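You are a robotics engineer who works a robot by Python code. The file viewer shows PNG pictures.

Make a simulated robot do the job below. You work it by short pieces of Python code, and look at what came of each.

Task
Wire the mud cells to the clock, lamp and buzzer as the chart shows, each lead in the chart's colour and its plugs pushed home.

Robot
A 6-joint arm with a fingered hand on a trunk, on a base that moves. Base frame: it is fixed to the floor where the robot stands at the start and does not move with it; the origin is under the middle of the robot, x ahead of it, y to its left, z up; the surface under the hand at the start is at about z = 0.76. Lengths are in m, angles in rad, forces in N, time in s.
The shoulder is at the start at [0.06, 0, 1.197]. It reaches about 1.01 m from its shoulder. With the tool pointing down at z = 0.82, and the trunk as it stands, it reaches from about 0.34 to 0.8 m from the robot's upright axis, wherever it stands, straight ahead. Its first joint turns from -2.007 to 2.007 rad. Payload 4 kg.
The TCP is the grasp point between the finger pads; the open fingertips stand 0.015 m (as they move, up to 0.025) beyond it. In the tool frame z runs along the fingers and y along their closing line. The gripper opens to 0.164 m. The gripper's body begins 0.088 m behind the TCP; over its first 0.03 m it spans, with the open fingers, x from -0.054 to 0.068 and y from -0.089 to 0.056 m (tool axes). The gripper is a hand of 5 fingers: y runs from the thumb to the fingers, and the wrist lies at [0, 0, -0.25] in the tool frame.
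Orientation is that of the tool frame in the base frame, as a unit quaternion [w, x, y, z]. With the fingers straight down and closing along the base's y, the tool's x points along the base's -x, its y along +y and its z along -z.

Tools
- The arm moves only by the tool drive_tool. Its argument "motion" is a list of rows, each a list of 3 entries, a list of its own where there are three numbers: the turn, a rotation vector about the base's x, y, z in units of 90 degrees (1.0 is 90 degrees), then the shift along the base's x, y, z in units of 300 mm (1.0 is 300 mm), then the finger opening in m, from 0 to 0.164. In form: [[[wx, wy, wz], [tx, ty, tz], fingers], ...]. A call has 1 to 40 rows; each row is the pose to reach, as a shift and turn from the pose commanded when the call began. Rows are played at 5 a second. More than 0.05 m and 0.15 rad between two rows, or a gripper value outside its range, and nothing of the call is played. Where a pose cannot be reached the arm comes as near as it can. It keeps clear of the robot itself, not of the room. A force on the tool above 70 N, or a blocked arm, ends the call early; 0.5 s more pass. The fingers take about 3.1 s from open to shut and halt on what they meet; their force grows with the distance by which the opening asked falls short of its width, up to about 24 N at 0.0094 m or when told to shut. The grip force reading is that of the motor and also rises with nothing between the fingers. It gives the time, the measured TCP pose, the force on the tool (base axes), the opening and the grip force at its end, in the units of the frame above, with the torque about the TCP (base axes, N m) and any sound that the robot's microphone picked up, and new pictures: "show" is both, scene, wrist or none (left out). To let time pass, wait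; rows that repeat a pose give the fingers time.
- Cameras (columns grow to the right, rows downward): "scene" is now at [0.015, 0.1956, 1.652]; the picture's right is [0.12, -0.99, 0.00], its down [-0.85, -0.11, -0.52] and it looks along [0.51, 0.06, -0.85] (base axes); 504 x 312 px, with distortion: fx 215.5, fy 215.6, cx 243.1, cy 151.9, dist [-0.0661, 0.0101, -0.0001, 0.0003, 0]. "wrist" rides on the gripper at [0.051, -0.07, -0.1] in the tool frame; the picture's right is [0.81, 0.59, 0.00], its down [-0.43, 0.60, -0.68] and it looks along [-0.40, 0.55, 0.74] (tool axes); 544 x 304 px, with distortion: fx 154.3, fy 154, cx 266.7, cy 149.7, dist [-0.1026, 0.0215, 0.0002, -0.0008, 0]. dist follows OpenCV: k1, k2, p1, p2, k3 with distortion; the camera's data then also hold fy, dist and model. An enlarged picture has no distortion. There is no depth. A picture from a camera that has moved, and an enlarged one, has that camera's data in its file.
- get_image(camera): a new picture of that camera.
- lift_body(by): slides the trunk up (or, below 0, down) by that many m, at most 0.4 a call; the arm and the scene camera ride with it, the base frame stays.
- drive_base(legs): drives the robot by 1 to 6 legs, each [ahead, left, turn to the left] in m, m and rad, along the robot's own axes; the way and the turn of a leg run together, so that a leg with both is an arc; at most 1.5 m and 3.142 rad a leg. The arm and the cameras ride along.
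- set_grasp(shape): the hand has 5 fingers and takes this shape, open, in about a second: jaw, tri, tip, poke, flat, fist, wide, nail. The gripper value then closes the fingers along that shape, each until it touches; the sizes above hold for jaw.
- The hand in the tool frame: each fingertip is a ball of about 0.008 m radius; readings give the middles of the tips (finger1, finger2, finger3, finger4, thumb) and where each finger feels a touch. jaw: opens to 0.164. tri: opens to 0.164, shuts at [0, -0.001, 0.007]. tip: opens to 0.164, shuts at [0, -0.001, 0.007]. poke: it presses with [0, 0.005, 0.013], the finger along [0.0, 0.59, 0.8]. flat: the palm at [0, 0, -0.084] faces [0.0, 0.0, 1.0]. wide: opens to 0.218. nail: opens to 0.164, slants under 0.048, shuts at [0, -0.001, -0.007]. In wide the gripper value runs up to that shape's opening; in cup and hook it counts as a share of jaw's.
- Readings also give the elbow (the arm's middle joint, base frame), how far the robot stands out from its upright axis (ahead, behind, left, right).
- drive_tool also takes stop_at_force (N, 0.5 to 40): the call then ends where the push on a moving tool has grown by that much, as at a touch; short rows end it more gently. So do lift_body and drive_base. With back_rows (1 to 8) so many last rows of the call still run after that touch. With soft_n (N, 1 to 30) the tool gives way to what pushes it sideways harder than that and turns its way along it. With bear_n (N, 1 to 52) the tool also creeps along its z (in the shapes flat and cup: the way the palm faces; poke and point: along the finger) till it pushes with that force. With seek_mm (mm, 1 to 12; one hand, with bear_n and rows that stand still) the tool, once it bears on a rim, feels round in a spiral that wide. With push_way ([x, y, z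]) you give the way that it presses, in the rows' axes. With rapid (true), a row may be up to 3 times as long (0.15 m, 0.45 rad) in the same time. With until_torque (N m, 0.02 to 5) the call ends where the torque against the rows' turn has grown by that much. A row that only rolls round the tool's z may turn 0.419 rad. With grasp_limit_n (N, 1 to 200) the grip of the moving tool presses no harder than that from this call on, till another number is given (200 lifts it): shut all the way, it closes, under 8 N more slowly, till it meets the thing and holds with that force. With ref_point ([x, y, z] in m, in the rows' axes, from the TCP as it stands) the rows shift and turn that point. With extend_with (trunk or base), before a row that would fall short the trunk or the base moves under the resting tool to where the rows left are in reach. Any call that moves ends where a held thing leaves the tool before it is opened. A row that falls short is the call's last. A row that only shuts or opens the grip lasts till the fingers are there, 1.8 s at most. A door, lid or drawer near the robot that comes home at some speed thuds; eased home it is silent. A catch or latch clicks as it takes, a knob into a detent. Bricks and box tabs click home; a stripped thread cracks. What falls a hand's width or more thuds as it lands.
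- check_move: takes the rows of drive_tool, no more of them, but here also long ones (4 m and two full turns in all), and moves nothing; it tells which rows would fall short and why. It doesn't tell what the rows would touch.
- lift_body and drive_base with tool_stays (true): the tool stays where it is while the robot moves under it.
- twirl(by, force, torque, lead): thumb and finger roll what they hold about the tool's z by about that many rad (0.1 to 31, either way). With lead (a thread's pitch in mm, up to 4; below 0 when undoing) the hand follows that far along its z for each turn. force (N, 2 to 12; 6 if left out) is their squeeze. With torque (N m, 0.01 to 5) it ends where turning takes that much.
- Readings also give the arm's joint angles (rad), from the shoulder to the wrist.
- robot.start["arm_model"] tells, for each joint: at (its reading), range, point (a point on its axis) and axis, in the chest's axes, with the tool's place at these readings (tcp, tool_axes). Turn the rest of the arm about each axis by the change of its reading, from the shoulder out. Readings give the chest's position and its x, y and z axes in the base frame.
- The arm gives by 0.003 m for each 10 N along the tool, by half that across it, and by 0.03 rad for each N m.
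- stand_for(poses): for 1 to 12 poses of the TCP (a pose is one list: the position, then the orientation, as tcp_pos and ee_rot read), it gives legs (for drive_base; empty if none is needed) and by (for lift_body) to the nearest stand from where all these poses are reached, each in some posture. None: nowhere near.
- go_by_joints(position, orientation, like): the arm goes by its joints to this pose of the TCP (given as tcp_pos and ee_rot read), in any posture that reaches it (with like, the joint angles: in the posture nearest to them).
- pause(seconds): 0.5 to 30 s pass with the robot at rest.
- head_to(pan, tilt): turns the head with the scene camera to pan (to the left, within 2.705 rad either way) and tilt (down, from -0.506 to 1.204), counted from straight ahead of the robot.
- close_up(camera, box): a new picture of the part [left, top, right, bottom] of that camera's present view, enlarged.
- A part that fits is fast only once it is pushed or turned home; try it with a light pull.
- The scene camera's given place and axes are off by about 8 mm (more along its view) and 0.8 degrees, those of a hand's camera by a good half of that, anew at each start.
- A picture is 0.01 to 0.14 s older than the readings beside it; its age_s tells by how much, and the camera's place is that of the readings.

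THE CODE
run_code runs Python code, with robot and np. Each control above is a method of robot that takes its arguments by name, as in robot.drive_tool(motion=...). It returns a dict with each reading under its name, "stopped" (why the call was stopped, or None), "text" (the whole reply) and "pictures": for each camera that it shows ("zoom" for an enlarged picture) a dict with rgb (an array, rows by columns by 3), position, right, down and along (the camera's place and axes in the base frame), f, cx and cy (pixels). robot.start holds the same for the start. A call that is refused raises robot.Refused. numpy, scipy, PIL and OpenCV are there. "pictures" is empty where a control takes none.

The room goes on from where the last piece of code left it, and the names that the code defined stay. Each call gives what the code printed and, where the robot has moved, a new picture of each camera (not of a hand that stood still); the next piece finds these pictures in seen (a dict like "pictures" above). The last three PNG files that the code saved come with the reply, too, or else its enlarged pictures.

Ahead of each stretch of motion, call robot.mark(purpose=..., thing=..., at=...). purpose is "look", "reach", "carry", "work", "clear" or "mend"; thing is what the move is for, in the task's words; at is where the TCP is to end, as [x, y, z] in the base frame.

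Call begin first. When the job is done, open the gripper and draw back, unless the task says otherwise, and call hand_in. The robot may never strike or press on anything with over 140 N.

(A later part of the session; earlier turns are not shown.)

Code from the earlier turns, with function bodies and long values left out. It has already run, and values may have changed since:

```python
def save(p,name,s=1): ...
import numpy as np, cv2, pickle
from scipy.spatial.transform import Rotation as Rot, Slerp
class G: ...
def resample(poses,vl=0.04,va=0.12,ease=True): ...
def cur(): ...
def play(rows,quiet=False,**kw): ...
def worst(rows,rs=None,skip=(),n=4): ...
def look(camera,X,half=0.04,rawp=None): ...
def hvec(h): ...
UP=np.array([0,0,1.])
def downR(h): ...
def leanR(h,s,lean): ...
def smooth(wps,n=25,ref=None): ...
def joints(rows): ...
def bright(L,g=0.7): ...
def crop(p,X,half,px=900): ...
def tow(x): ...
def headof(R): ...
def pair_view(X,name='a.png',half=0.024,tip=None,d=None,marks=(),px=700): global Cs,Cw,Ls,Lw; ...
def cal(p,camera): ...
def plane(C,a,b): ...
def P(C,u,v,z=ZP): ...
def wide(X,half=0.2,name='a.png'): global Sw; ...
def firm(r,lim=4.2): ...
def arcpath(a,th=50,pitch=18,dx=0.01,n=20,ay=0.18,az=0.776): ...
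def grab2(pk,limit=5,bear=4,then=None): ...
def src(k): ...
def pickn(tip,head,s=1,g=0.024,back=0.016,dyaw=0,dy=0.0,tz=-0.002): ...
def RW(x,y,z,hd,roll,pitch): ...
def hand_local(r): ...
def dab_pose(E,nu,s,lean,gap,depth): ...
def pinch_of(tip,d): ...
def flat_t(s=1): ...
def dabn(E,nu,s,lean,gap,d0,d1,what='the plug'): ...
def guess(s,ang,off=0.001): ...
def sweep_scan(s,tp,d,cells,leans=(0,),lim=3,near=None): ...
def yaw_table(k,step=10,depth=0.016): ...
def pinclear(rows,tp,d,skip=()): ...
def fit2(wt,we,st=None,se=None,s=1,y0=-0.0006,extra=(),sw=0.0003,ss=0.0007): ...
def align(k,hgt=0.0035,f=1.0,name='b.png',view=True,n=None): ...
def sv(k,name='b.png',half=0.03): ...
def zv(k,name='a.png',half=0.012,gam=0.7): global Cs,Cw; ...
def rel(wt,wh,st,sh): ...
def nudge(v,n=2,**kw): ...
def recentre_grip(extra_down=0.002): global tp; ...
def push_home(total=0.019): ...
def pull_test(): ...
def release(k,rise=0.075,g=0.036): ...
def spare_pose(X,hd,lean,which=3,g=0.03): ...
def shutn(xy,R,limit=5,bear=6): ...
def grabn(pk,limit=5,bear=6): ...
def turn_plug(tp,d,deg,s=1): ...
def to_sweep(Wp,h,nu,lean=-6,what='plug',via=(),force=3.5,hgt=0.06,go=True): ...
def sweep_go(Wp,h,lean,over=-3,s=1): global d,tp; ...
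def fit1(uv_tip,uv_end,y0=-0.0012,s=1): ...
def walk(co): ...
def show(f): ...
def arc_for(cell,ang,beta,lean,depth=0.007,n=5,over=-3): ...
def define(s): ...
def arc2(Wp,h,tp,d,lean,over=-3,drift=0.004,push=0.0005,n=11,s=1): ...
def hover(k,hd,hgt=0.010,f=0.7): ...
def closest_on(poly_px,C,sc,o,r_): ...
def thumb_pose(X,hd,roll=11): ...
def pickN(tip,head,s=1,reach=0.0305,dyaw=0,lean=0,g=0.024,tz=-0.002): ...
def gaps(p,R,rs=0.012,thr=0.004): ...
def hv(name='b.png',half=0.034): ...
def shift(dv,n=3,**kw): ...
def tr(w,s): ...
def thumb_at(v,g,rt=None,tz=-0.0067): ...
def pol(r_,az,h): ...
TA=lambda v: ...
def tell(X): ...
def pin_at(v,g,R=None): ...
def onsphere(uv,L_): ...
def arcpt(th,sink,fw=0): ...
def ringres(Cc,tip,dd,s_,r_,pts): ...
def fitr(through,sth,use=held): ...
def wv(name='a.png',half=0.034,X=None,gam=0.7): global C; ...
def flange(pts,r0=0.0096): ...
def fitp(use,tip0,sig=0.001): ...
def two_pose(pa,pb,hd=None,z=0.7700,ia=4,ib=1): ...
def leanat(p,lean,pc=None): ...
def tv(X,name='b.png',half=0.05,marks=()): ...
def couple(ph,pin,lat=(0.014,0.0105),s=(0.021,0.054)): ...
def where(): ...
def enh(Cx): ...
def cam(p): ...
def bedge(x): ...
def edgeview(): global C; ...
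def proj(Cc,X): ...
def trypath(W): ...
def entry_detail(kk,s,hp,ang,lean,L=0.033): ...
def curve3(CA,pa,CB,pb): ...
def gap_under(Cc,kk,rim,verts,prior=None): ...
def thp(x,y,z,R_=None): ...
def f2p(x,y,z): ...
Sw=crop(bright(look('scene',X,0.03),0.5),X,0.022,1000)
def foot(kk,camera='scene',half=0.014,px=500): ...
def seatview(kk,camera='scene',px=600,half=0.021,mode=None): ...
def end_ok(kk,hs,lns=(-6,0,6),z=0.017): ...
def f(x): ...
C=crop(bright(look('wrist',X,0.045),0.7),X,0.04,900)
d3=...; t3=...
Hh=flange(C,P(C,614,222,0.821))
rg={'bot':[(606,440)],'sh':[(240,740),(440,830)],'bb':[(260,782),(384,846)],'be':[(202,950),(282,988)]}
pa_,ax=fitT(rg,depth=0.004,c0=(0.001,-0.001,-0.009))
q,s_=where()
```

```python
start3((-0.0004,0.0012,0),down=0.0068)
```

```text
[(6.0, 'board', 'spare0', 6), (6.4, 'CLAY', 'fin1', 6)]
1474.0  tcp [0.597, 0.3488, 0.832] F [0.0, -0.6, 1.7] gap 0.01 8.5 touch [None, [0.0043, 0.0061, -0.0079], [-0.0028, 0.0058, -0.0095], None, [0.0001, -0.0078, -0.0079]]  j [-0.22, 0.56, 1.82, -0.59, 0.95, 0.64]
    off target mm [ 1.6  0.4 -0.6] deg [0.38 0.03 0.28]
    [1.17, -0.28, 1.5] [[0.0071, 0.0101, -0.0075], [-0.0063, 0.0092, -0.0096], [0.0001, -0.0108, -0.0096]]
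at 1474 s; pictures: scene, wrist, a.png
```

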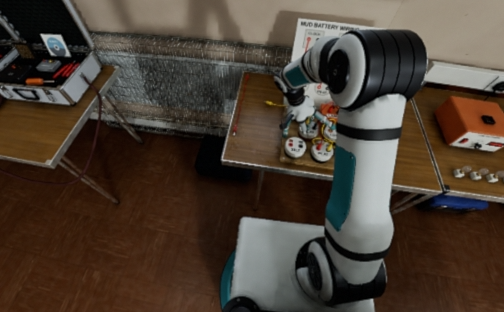

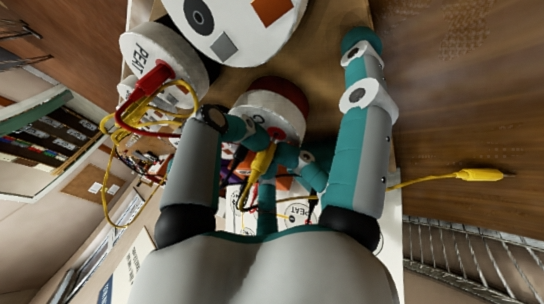

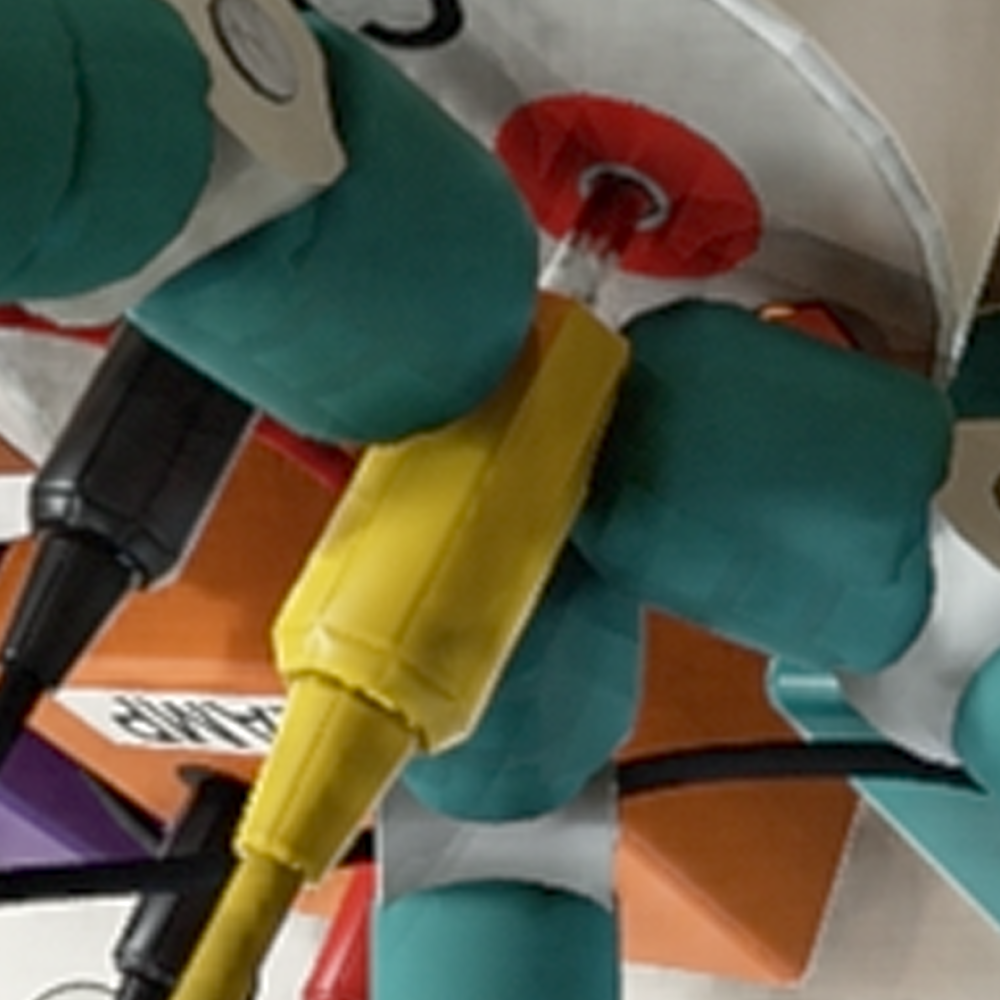

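```python
Hh=flange(C,P(C,624,197,0.821))
rg={'bot':[(630,346)],'sh':[(274,636),(472,732)],'bb':[(290,682),(418,746)],'be':[(236,846),(316,882)]}
pa_,ax=fitT(rg,depth=0.008,c0=(0.0008,-0.0005,-0.009))
q,s_=where()
G.spare='out'
for hd in (78,84,90): upright2(hd,28.5,4,g=0.024,n=6,go=False)
```

```text
flange 130 [ 0.45 -1.22 -0.95] rms 0.149
depth 5.6 lean 3.9 toward -115.0 axis [-0.028 -0.061  0.998] rms 0.82 [ 1.5  1.3  1.3  0.4 -0.4  0.2  0.2  0.4 -1.3 -0.1 -0.6  0.4  0.5] pinch [ 0.4 -0.8 19.5]
axis at the tips (tool) [ 1.3 -1.3 -7.8] reach 23.8
   from [-0.  -2.1 18.6] [(7.9, 'plug CLAY-', 'tip2', 5), (8.1, 'CLAY', 'tip1', 0), (21.2, 'board', 'spare0', 0)] [(5.1, 'CLAY', 'tip1', 0), (11.2, 'board', 'spare0', 0)]
   from [-0.  -2.1 18.6] [(8.1, 'CLAY', 'tip1', 0), (10.6, 'plug CLAY-', 'tip2', 5), (20.9, 'board', 'spare0', 0)] [(5.1, 'CLAY', 'tip1', 0), (11.2, 'board', 'spare0', 0)]
   from [-0.  -2.1 18.6] [(8.0, 'CLAY', 'tip1', 0), (12.7, 'plug CLAY-', 'tip2', 5), (14.6, 'plug LOAM+', 'spare3', 5)] [(5.1, 'CLAY', 'tip1', 0), (11.2, 'board', 'spare0', 0)]
at 1474 s; pictures: b.png
```

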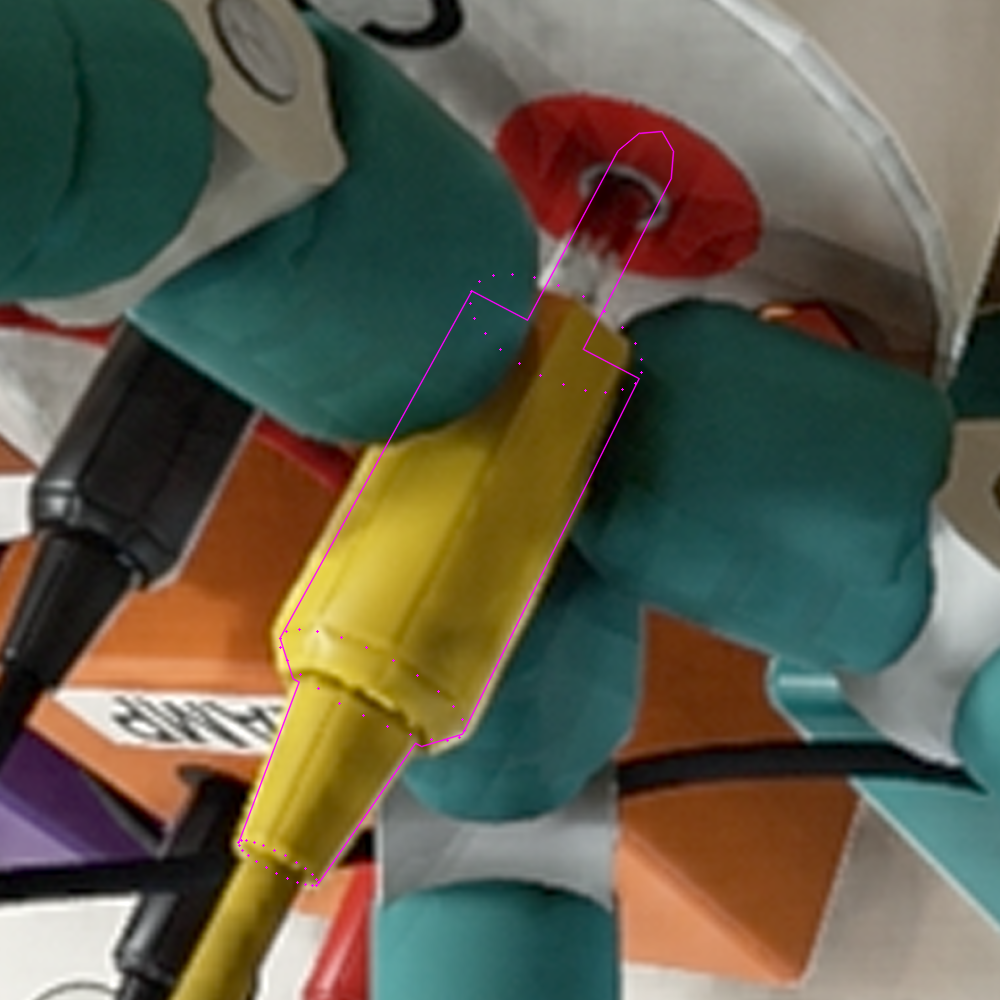

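```python
a=cur();pcq=np.array([0.0008,-0.0005,-0.009]);c=a[0]+a[1].apply(pcq);h=headof(G.R);rows=[]
for u in (0.33,0.66,1,1):
    R=Rot.from_rotvec(np.cross(UP,hvec(h))*np.radians(-7*u))*a[1];rows.append((c-UP*0.0032*u+np.array([0.0003,0.0003,0])*u-R.apply(pcq),R,0.0))
G.spare='now';print(worst(rows,rs=0.013)[:3])
robot.mark(purpose='work',thing='push the plug into CLAY+',at=[float(v) for v in rows[-1][0]])
r=play(rows,stop_at_force=7);big()
```

```text
[(4.1, 'CLAY', 'tip1', 2), (8.2, 'board', 'spare0', 0), (14.2, 'plug CLAY-', 'tip2', 0)]
1475.1  tcp [0.598, 0.3492, 0.8301] F [0.6, -1.7, 3.0] gap 0.0097 9.0 touch [None, [0.0045, 0.0059, -0.0085], [-0.0035, 0.0056, -0.0097], None, [0.0012, -0.0066, -0.0092]]  j [-0.18, 0.54, 1.83, -0.48, 0.87, 0.52]
    off target mm [ 2.3 -0.5  1.3] deg [ 0.27 -0.36  0.12]
at 1475 s; pictures: scene, wrist, a.png
```

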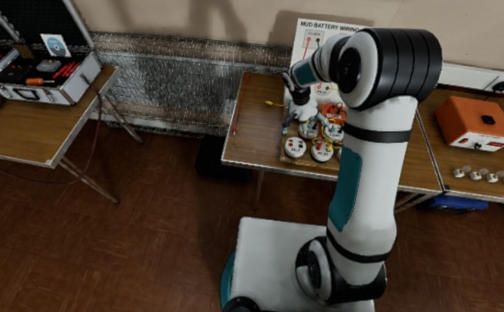

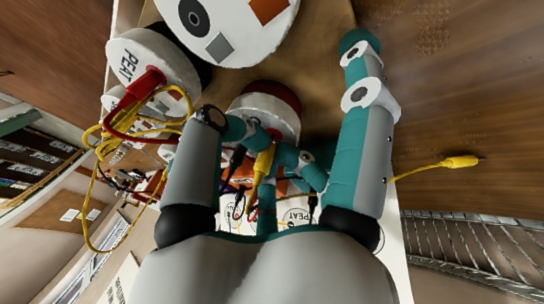

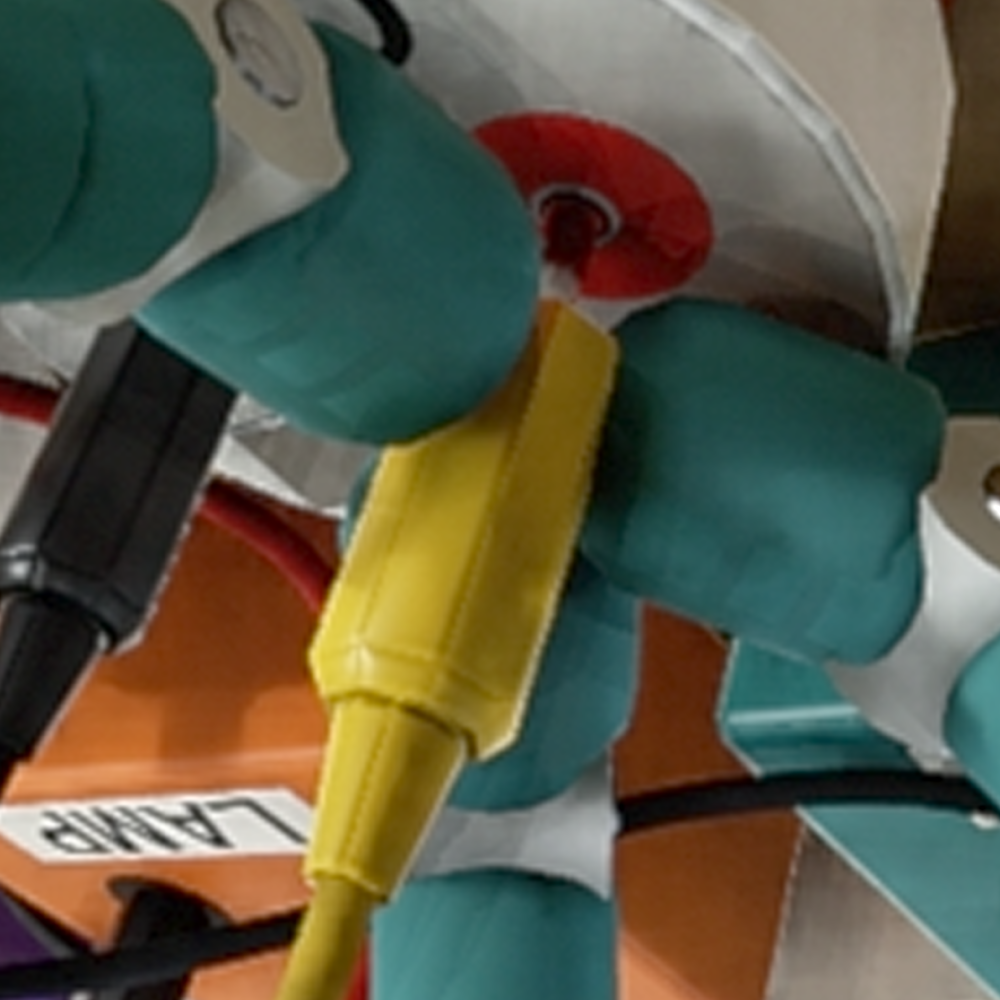

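```python
Hh=flange(C,P(C,574,212,0.821))
rg={'bot':[(618,344),(560,300)],'sh':[(310,656),(518,734)],'bb':[(331,706),(468,750)],'be':[(305,876),(390,900)]}
pa_,ax=fitT(rg,depth=0.008,c0=(0.0008,-0.0005,-0.009))
q,s_=where()
```

```text
flange 91 [ 0.29 -1.88 -0.11] rms 0.047
depth 7.4 lean 3.9 toward -58.0 axis [ 0.036 -0.058  0.998] rms 0.82 [ 0.4  1.2  1.2  1.9  0.6 -0.3  0.3  0.2  0.2 -1.3 -0.1 -0.2  0.4  0.6] pinch [ 1.5 -0.7 17.3]
axis at the tips (tool) [ 1.2 -1.3 -7.8] reach 23.4
at 1475 s; pictures: b.png
```

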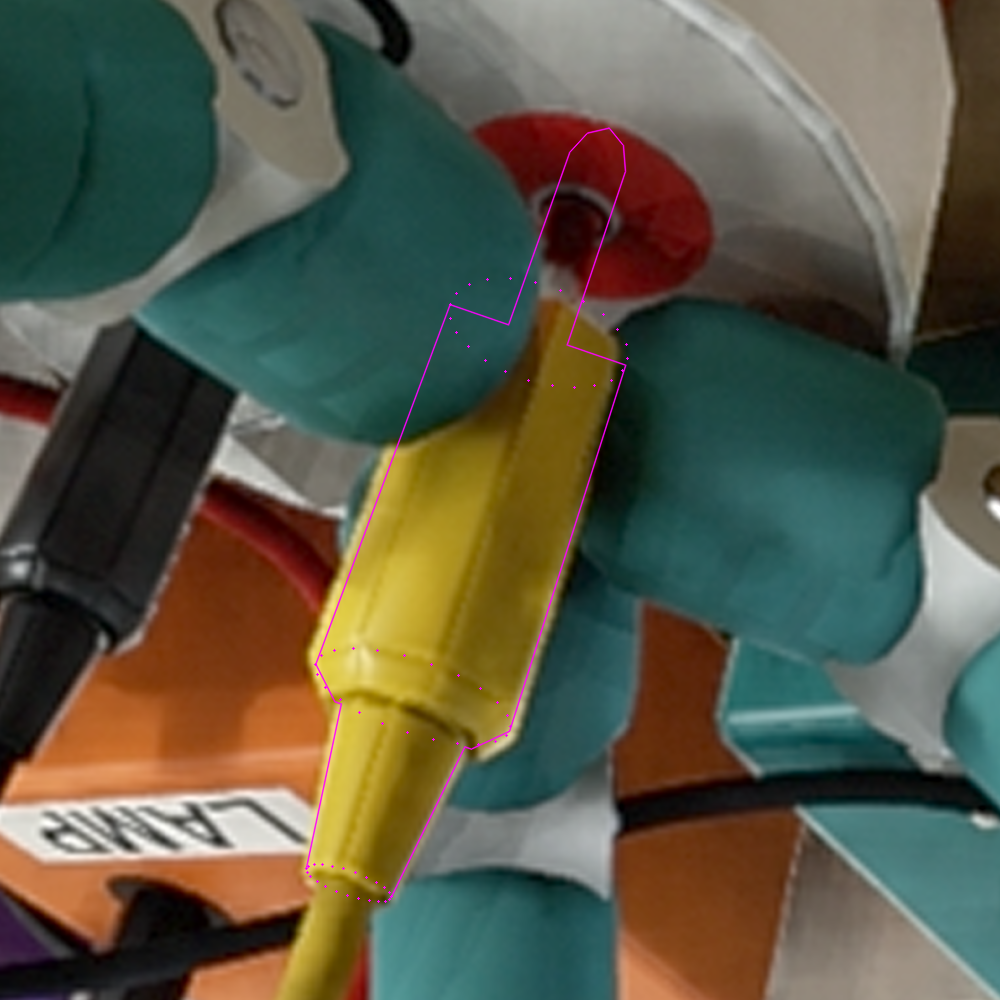

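```python
upright2(81,29.0,4,g=0.024,n=5)
```

```text
from [ 1.1 -1.9 16.2] [(7.1, 'CLAY', 'tip1', 0), (10.2, 'plug CLAY-', 'tip2', 4), (22.8, 'plug LOAM+', 'spare3', 0)] [(3.0, 'CLAY', 'tip1', 0), (13.7, 'plug CLAY-', 'tip2', 0)]
1477.4  tcp [0.5968, 0.3518, 0.8417] F [-0.4, 0.3, -0.1] gap 0.024 0.0 touch None  j [-0.04, 0.49, 1.83, -0.08, 0.84, 0.26]
    off target mm [ 1.3 -0.1  0.7] deg [ 0.33 -0.09  0.15]
at 1478 s; pictures: scene, wrist, a.png
```

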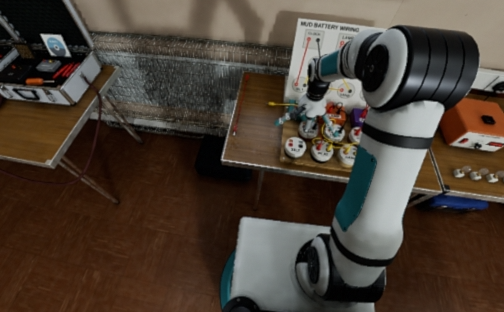

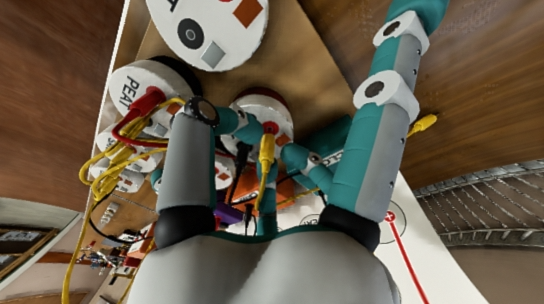

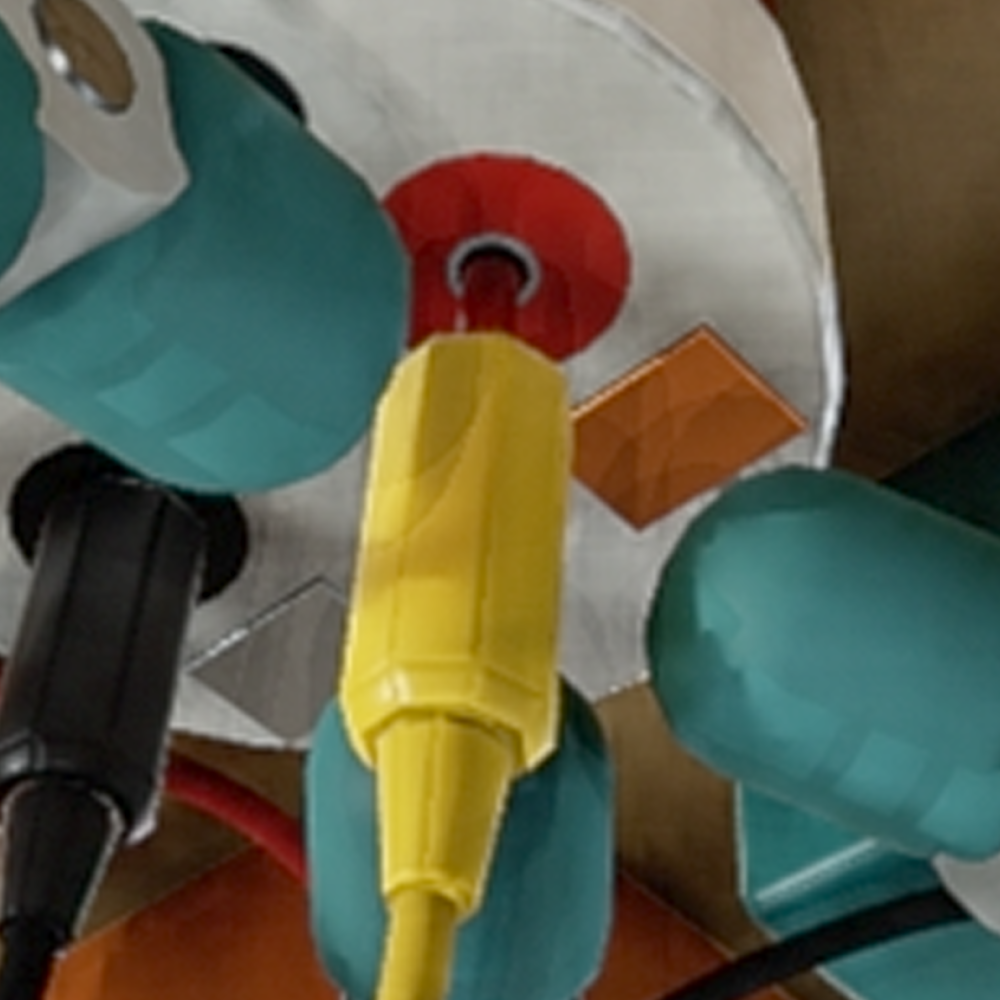

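```python
Hh=flange(C,P(C,494,271,0.821))
rg={'bot':[(568,378),(470,334),(380,398)],'sh':[(341,705),(558,725)],'bb':[(374,756),(518,768)],'be':[(384,898),(472,910)]}
pa_,ax=fitH(rg,depth=0.0075)
q,s_=where()
```

```text
flange 90 [ 0.46 -2.29 -1.85] rms 0.12
depth 5.8 lean 8.0 toward -57.0 axis [ 0.075 -0.116  0.99 ] rms 0.59
axis at the tips (tool) [-2.1  1.6 -7.8] reach 36.5
at 1478 s; pictures: b.png
```

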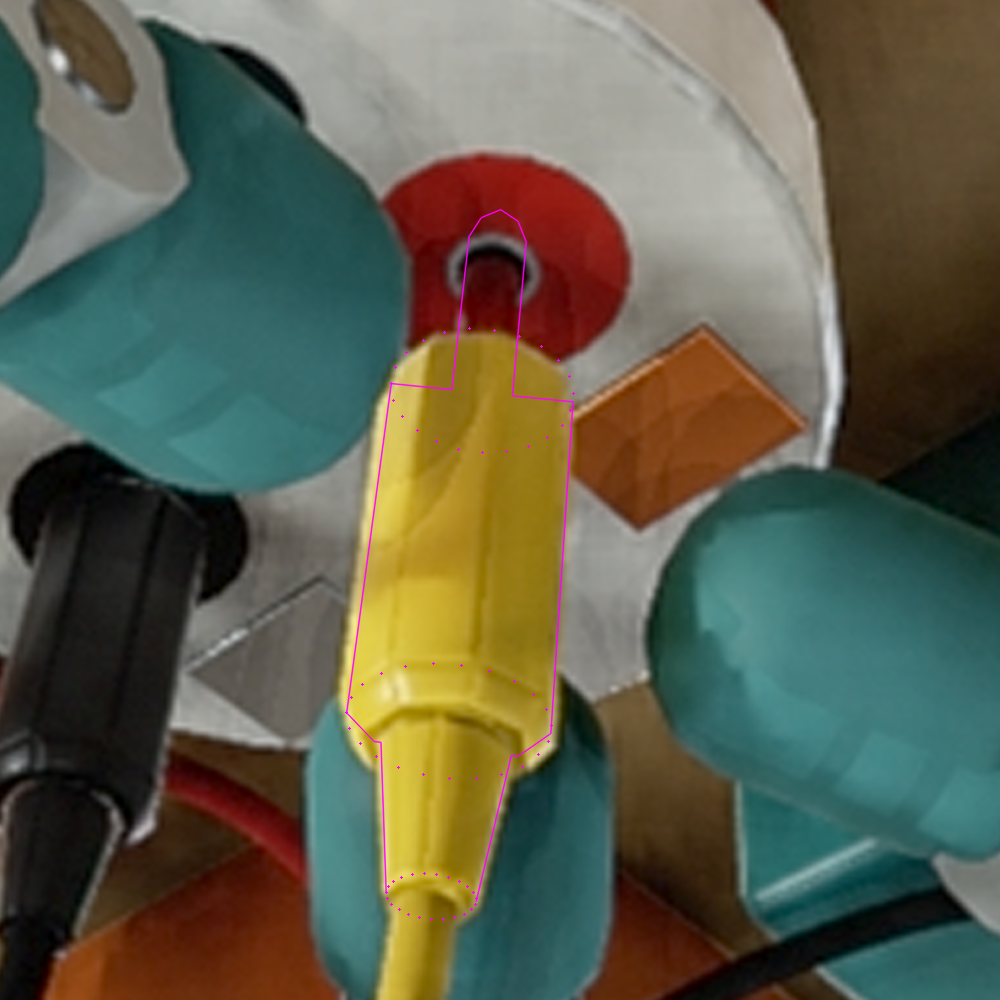

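```python
finish2(0.0)
```

```text
axis at the tips (tool) [-2.1  1.6 -7.8] reach 36.5
1479.7  tcp [0.5973, 0.3496, 0.842] F [-2.7, 0.3, 1.7] gap 0.0063 7.9 touch [None, [0.0039, 0.0051, -0.0066], [-0.0029, 0.0052, -0.008], None, [0.0022, -0.0075, -0.003]]  j [-0.04, 0.49, 1.83, -0.08, 0.84, 0.25]
    off target mm [0.2 0.1 0.8] deg [ 0.33 -0.09  0.15]
   to the axis [-1.6  3.3  0. ]
1480.9  tcp [0.5968, 0.3528, 0.8409] F [0.8, -1.3, 1.2] gap 0.0064 7.8 touch [None, [0.0045, 0.0061, -0.0067], [-0.003, 0.0036, -0.0078], None, [0.0012, -0.0071, -0.0049]]  j [-0.04, 0.49, 1.83, -0.09, 0.83, 0.26]
    off target mm [ 1.3 -0.1  2.7] deg [ 0.33 -0.09  0.15]
    True [[0.007, 0.0104, -0.0068], [-0.0066, 0.0083, -0.0066], [-0.0005, -0.0123, -0.0075]]
1482.8  tcp [0.5968, 0.3539, 0.8303] F [-2.7, 0.7, 13.8] gap 0.0069 20.4 touch [None, [0.0043, 0.0058, -0.0037], [-0.0016, 0.0047, -0.0059], None, [0.0023, -0.0071, -0.0032]] HEARD snap j [-0.04, 0.51, 1.83, -0.09, 0.81, 0.26]
    off target mm [1.3 1.  7. ] deg [ 0.32 -0.25  0.16]
   tips over the socket [-0.8 16.9 17.5  9.8 16.8] None
   heard snap
at 1483 s; pictures: scene, wrist, a.png
```

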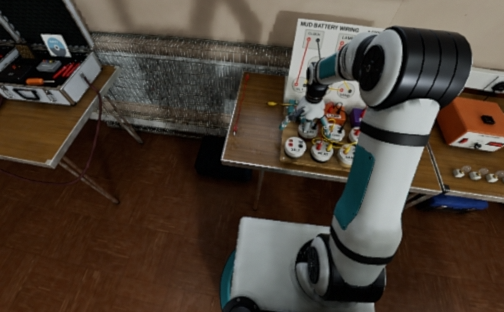

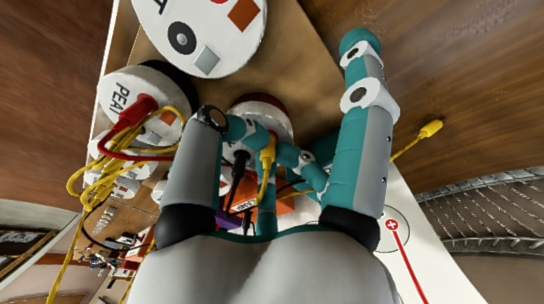

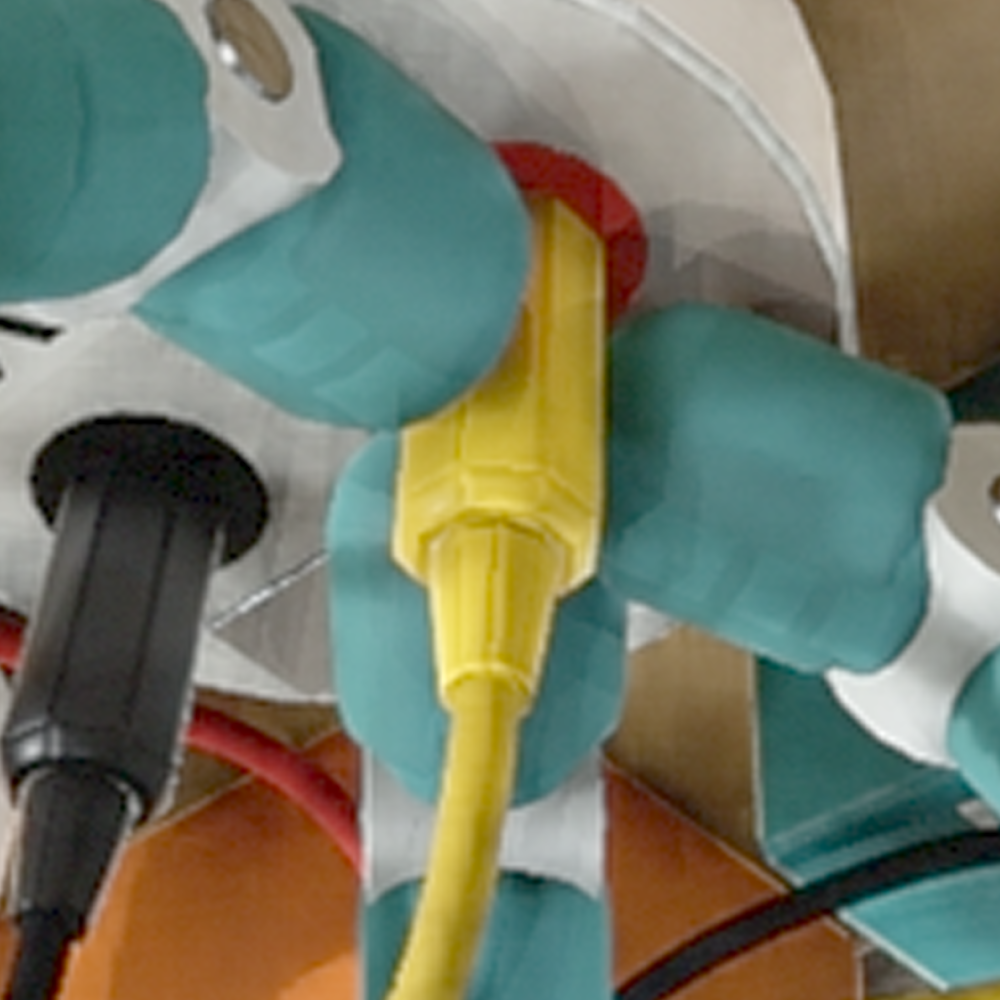

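```python
z_home=cur()[0][2]
pull3(want=0.8,first=0.5)
r=reseat(cur()[0][2]-z_home); print(G.p,G.r['touch']); big(0.5)
```

```text
pull (up, Fz, rose) [(6.9, 2.1, -1.0), (8.6, 0.3, -0.9), (9.6, -0.3, 1.0), (10.6, -1.3, 1.5)] None
   reseat [-3.54, -0.33, 10.51] None
[0.5961 0.3525 0.8305] [None, [0.0043, 0.0055, -0.005], [-0.0037, 0.0046, -0.0052], None, [0.0018, -0.0075, -0.0036]]
at 1488 s; pictures: scene, wrist, a.png
```

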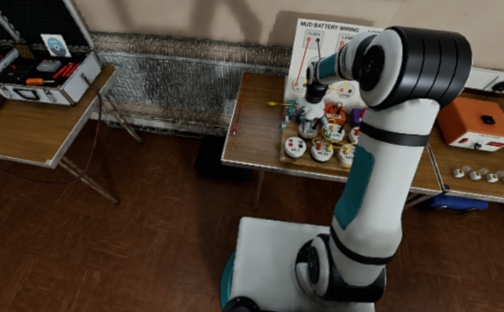

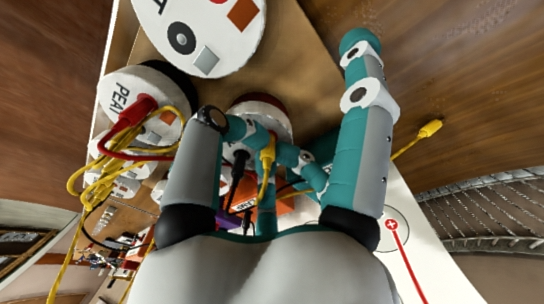

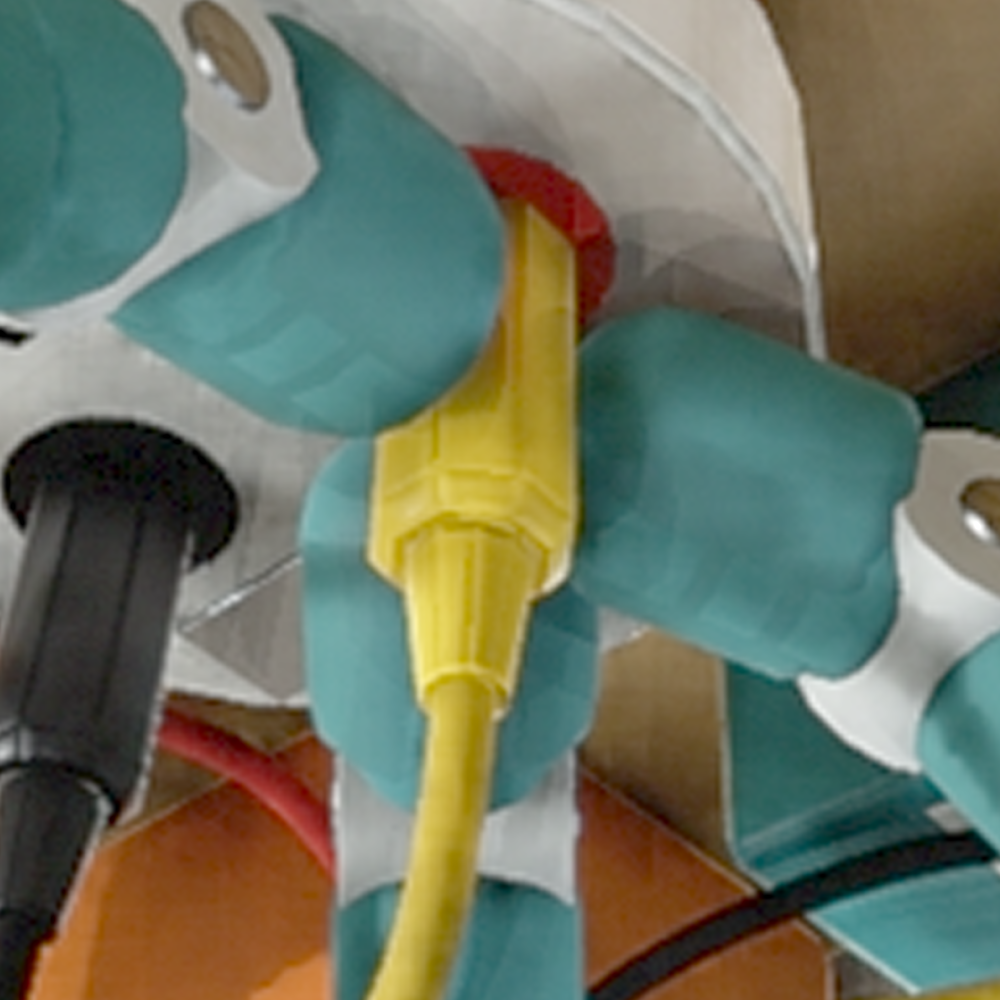

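```python
wide(np.array([0.66,0.44,0.81]),0.13,'a.png')
X=tow(np.array([-0.01,0.02,-0.02]));C=crop(bright(look('wrist',X,0.10),0.6),X,0.09,1000);save(C['rgb'],'b.png')
```

```text
at 1488 s; pictures: a.png, b.png
```

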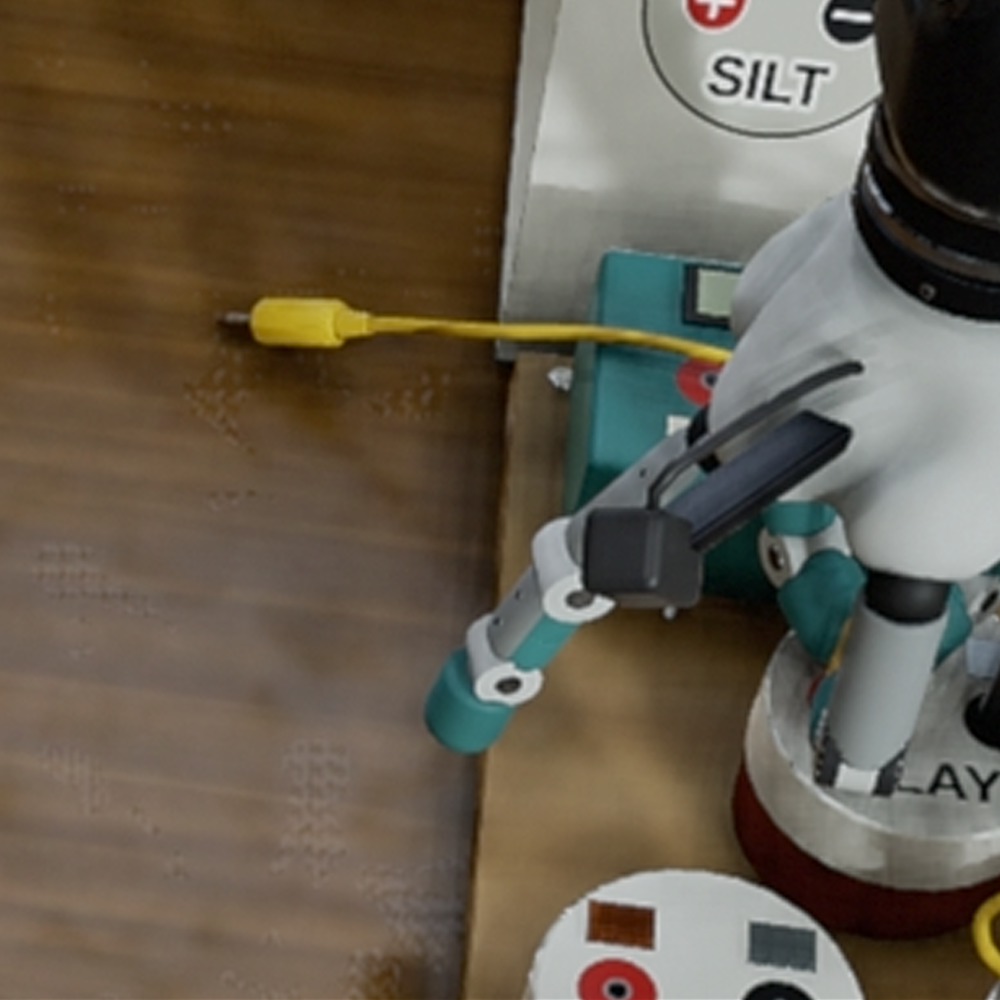

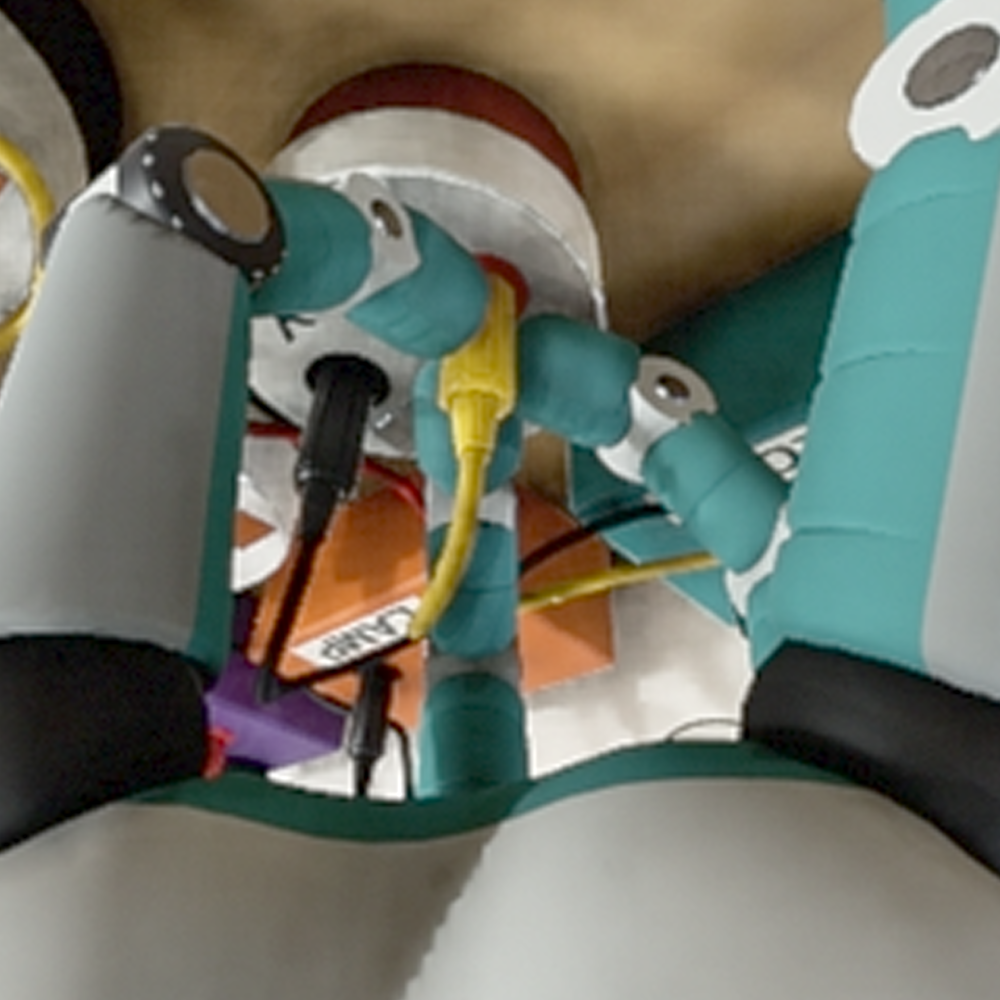

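```python
leave([(0,0.001,0.03),(-0.003,0.006,0.07),(-0.008,0.025,0.115,76)],g=0.028)
wide(np.array([0.66,0.44,0.81]),0.14,'a.png')
```

```text
[(11.2, 'plug CLAY-', 'tip2', 0), (30.2, 'plug LOAM+', 'spare3', 0), (30.4, 'CLAY', 'tip1', 0)]
1495.4  tcp [0.5898, 0.3787, 0.9427] F [0.5, -0.1, 0.0] gap 0.0291 0.0 touch None  j [-0.06, 0.31, 1.8, 0.0, 1.02, 0.3]
    off target mm [2.3 0.8 0.6] deg [ 0.19 -0.43  0.19]
at 1495 s; pictures: scene, wrist, a.png
```

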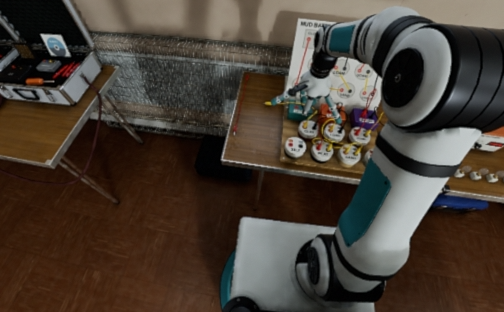

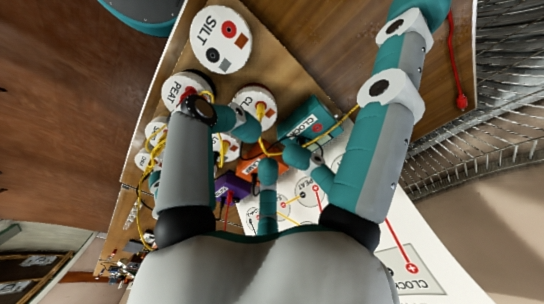

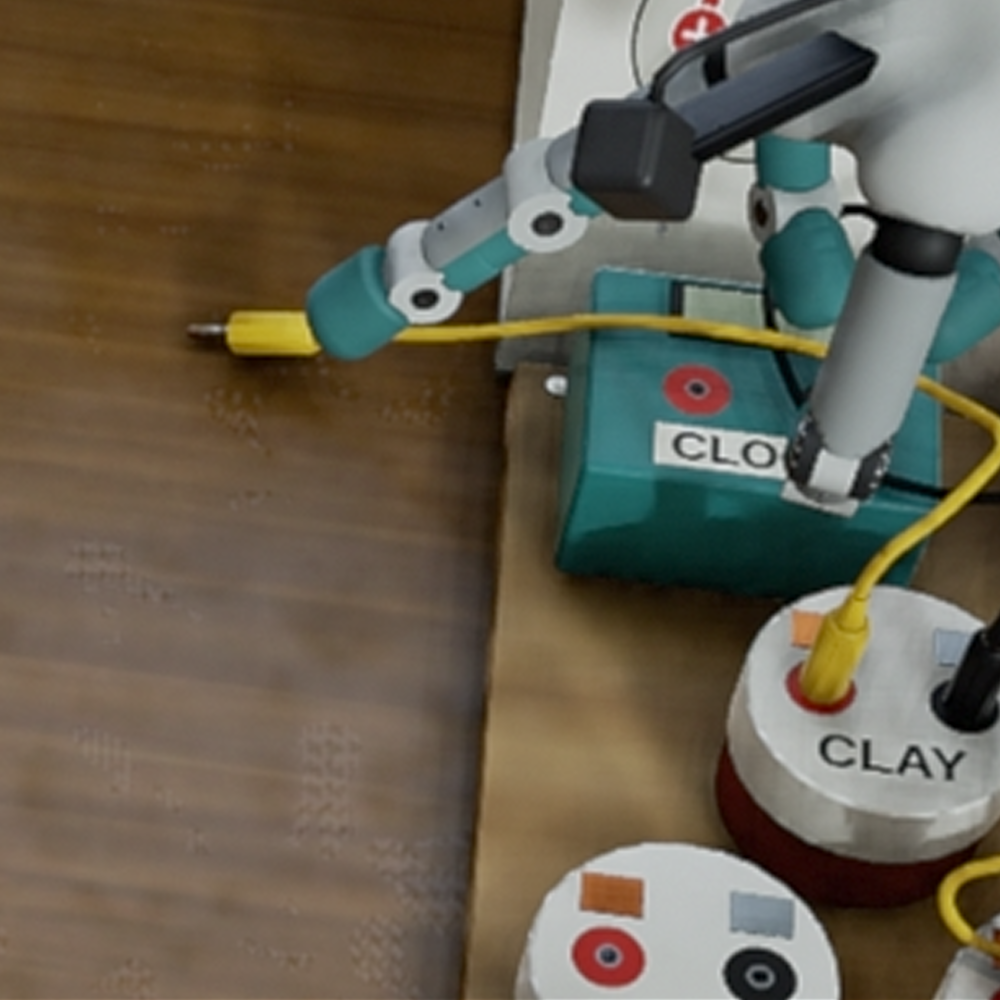

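```python
t_=P(Sw,190,331,0.763);print(t_,P(Sw,230,332,0.7664),P(Sw,230,332,0.772),P(Sw,400,333,0.785),P(Sw,400,333,0.7664))
for reach_y in (0.030,):
  for hd in (40,45,50,55,60,65,70):
    for ln in (0,5,10):
        c=np.array([t_[0]-0.003,t_[1]-0.030,0.7683+(0.008 if ln else 0)+(0.006 if ln>5 else 0)])
        R=leanR(hd,1,ln);p=c-R.apply([0,-0.001,G.tz])
        f_=lambda s: ','.join(x for x in s.split(',') if not (x.startswith('table') and 'spare' not in x))
        G.spare='out';a_=gaps(p,R,rs=0.021,thr=0.006);G.spare='in';b_=gaps(p,R,rs=0.013,thr=0.006)
        print(hd,ln,f_(a_),'|',f_(b_))
G.spare='now'
save(np.hstack([seatview('CLAY+'),seatview('CLAY-',mode='k')]),'b.png')
```

```text
[0.7599 0.5304 0.763 ] [0.7577 0.5182 0.7664] [0.7522 0.5184 0.772 ] [0.7455 0.4679 0.785 ] [0.7641 0.4661 0.7664]
40 0 table/spare0 1.5,table/spare3 1.5,chart/fin2 1.0 | table/spare0 -10.5,table/spare3 -10.5,chart/fin2 3.7
40 5 table/spare0 -0.2,chart/fin2 5.1 | table/spare0 -10.8,table/spare3 5.9
40 10 table/spare0 -3.8 | table/spare0 -13.0
45 0 table/spare0 1.5,table/spare3 1.5,board/spare3 3.3,chart/fin2 -2.4 | table/spare0 -10.5,table/spare3 -10.5,chart/fin2 1.8
45 5 table/spare0 -0.2,chart/fin2 1.8 | table/spare0 -10.8,table/spare3 5.9,chart/fin2 5.5
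45 10 table/spare0 -3.8,chart/fin2 5.2 | table/spare0 -13.0
50 0 table/spare0 1.5,table/spare3 1.5,board/spare3 -5.2,chart/fin2 -3.7 | table/spare0 -10.5,table/spare3 -10.5,board/spare3 3.5,chart/fin2 1.5
50 5 table/spare0 -0.2,chart/fin2 -0.0 | table/spare0 -10.8,table/spare3 5.9,board/spare3 3.1,chart/fin2 4.7
50 10 table/spare0 -3.8,chart/fin2 3.5 | table/spare0 -13.0
55 0 table/spare0 1.5,table/spare3 1.5,CLOCK/spare3 1.6,board/spare3 -12.0,chart/fin2 -2.2 | table/spare0 -10.5,table/spare3 -10.5,board/spare3 -3.5,chart/fin2 2.9
55 5 table/spare0 -0.2,CLOCK/spare3 1.9,board/spare3 5.6,chart/fin2 0.4 | table/spare0 -10.8,table/spare3 5.9,board/spare3 -3.8,chart/fin2 5.4
55 10 table/spare0 -3.8,CLOCK/spare3 3.0,chart/fin2 3.5 | table/spare0 -13.0
60 0 table/spare0 1.5,table/spare3 1.5,CLOCK/spare3 -6.5,board/spare3 -12.0,chart/fin2 -0.0 | table/spare0 -10.5,table/spare3 -10.5,CLOCK/spare3 4.3,board/spare3 -10.0,chart/fin2 4.9
60 5 table/spare0 -0.2,CLOCK/spare3 -5.9,board/spare3 5.6,chart/fin2 2.5 | table/spare0 -10.8,table/spare3 5.9,CLOCK/spare3 3.9,board/spare3 -7.6
60 10 table/spare0 -3.8,CLOCK/spare3 -4.6,chart/fin2 5.3 | table/spare0 -13.0,CLOCK/spare3 4.1
65 0 table/spare0 1.5,table/spare3 1.5,CLOCK/spare3 -13.4,board/spare3 -12.0,chart/fin2 2.5 | table/spare0 -10.5,table/spare3 -10.5,CLOCK/spare3 -1.6,board/spare3 -16.0
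65 5 table/spare0 -0.2,CLOCK/spare3 -12.8,board/spare3 5.6,chart/fin2 5.2 | table/spare0 -10.8,table/spare3 5.9,CLOCK/spare3 -2.1,board/spare3 -7.6
65 10 table/spare0 -3.8,CLOCK/spare3 -11.4 | table/spare0 -13.0,CLOCK/spare3 -1.8
70 0 table/spare0 1.5,table/spare3 1.5,CLOCK/spare3 -19.6,board/spare3 -12.0,chart/fin2 5.4 | table/spare0 -10.5,table/spare3 -10.5,CLOCK/spare3 -7.0,board/spare3 -21.4
70 5 table/spare0 -0.2,CLOCK/spare3 -19.0,board/spare3 5.6 | table/spare0 -10.8,table/spare3 5.9,CLOCK/spare3 -7.5,board/spare3 -7.6
70 10 table/spare0 -3.8,CLOCK/spare3 -17.6 | table/spare0 -13.0,CLOCK/spare3 -7.2
at 1495 s; pictures: b.png
```

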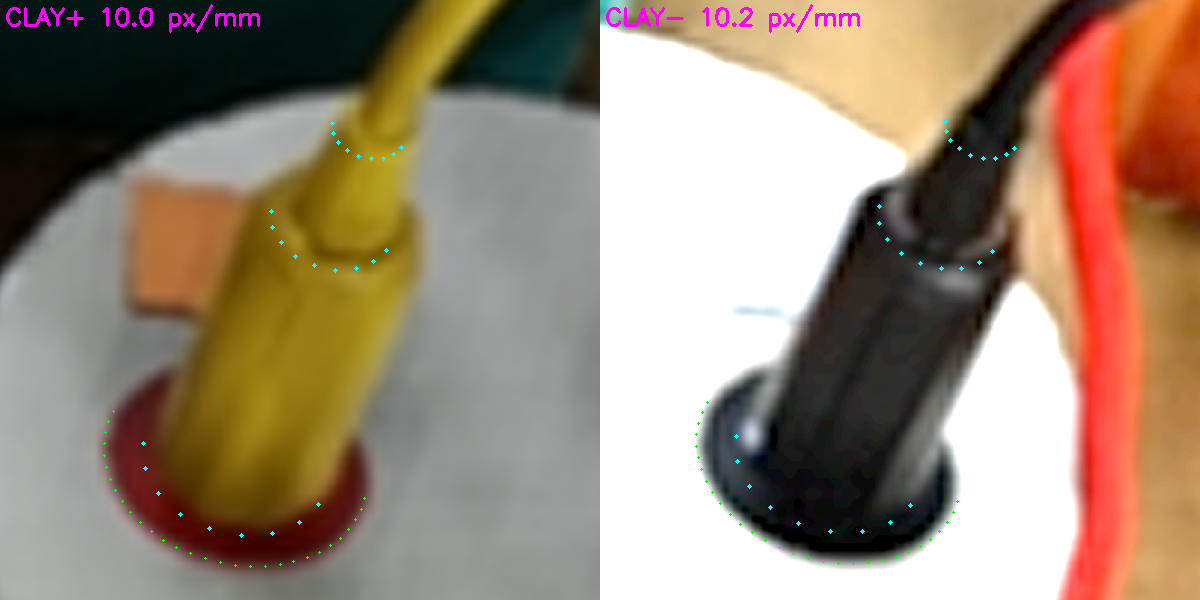

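```python
k='SILT-'
cw=np.array([0.743,0.510,0.7805]);R=leanR(50,1,0);p=cw-R.apply([0,-0.001,-0.0076]);g=0.036
W=[cur(),(np.array([0.63,0.45,0.945]),downR(66),g),(np.array([0.70,0.51,0.91]),downR(53),g),(p+np.array([-0.008,0.006,0.065]),R,g),(p+UP*0.024,R,g)]
pp=resample(smooth(W),vl=0.028,va=0.12);G.spare='out';j=joints(pp);print(len(pp),j['err'],j['step'],j['j6'],j['j7'],worst(pp,rs=0.026),gaps(p,R,rs=0.026,thr=0.012));G.spare='now'
robot.mark(purpose='reach',thing='yellow lead, second plug',at=[float(v) for v in p])
r=play(pp+[pp[-1]])
pair_view(cw,'a.png',half=0.045)
C=crop(bright(look('wrist',cw,0.045),0.7),cw,0.04,900);save(C['rgb'],'b.png')
```

```text
13 0.0 [0.04, 0.07, 0.09, 0.0, 0.02, 0.09] (np.float64(1.03), np.float64(1.14)) (np.float64(0.35), np.float64(0.95)) [(23.9, 'chart', 'fin2', 12), (26.6, 'board', 'spare3', 12), (26.8, 'CLOCK', 'spare3', 12), (35.7, 'table', 'tip1', 12)] table/tip1 11.7,table/tip2 11.7,table/tip4 11.7,board/spare3 6.7
1498.6  tcp [0.7462, 0.5101, 0.797] F [0.3, -1.0, -0.5] gap 0.0364 0.0 touch None  j [-0.24, 0.98, 1.1, 0.0, 1.06, 0.94]
    off target mm [2.4 0.7 0.1] deg [-0.06 -0.41  0.05]
at 1499 s; pictures: scene, wrist, a.png, b.png
```

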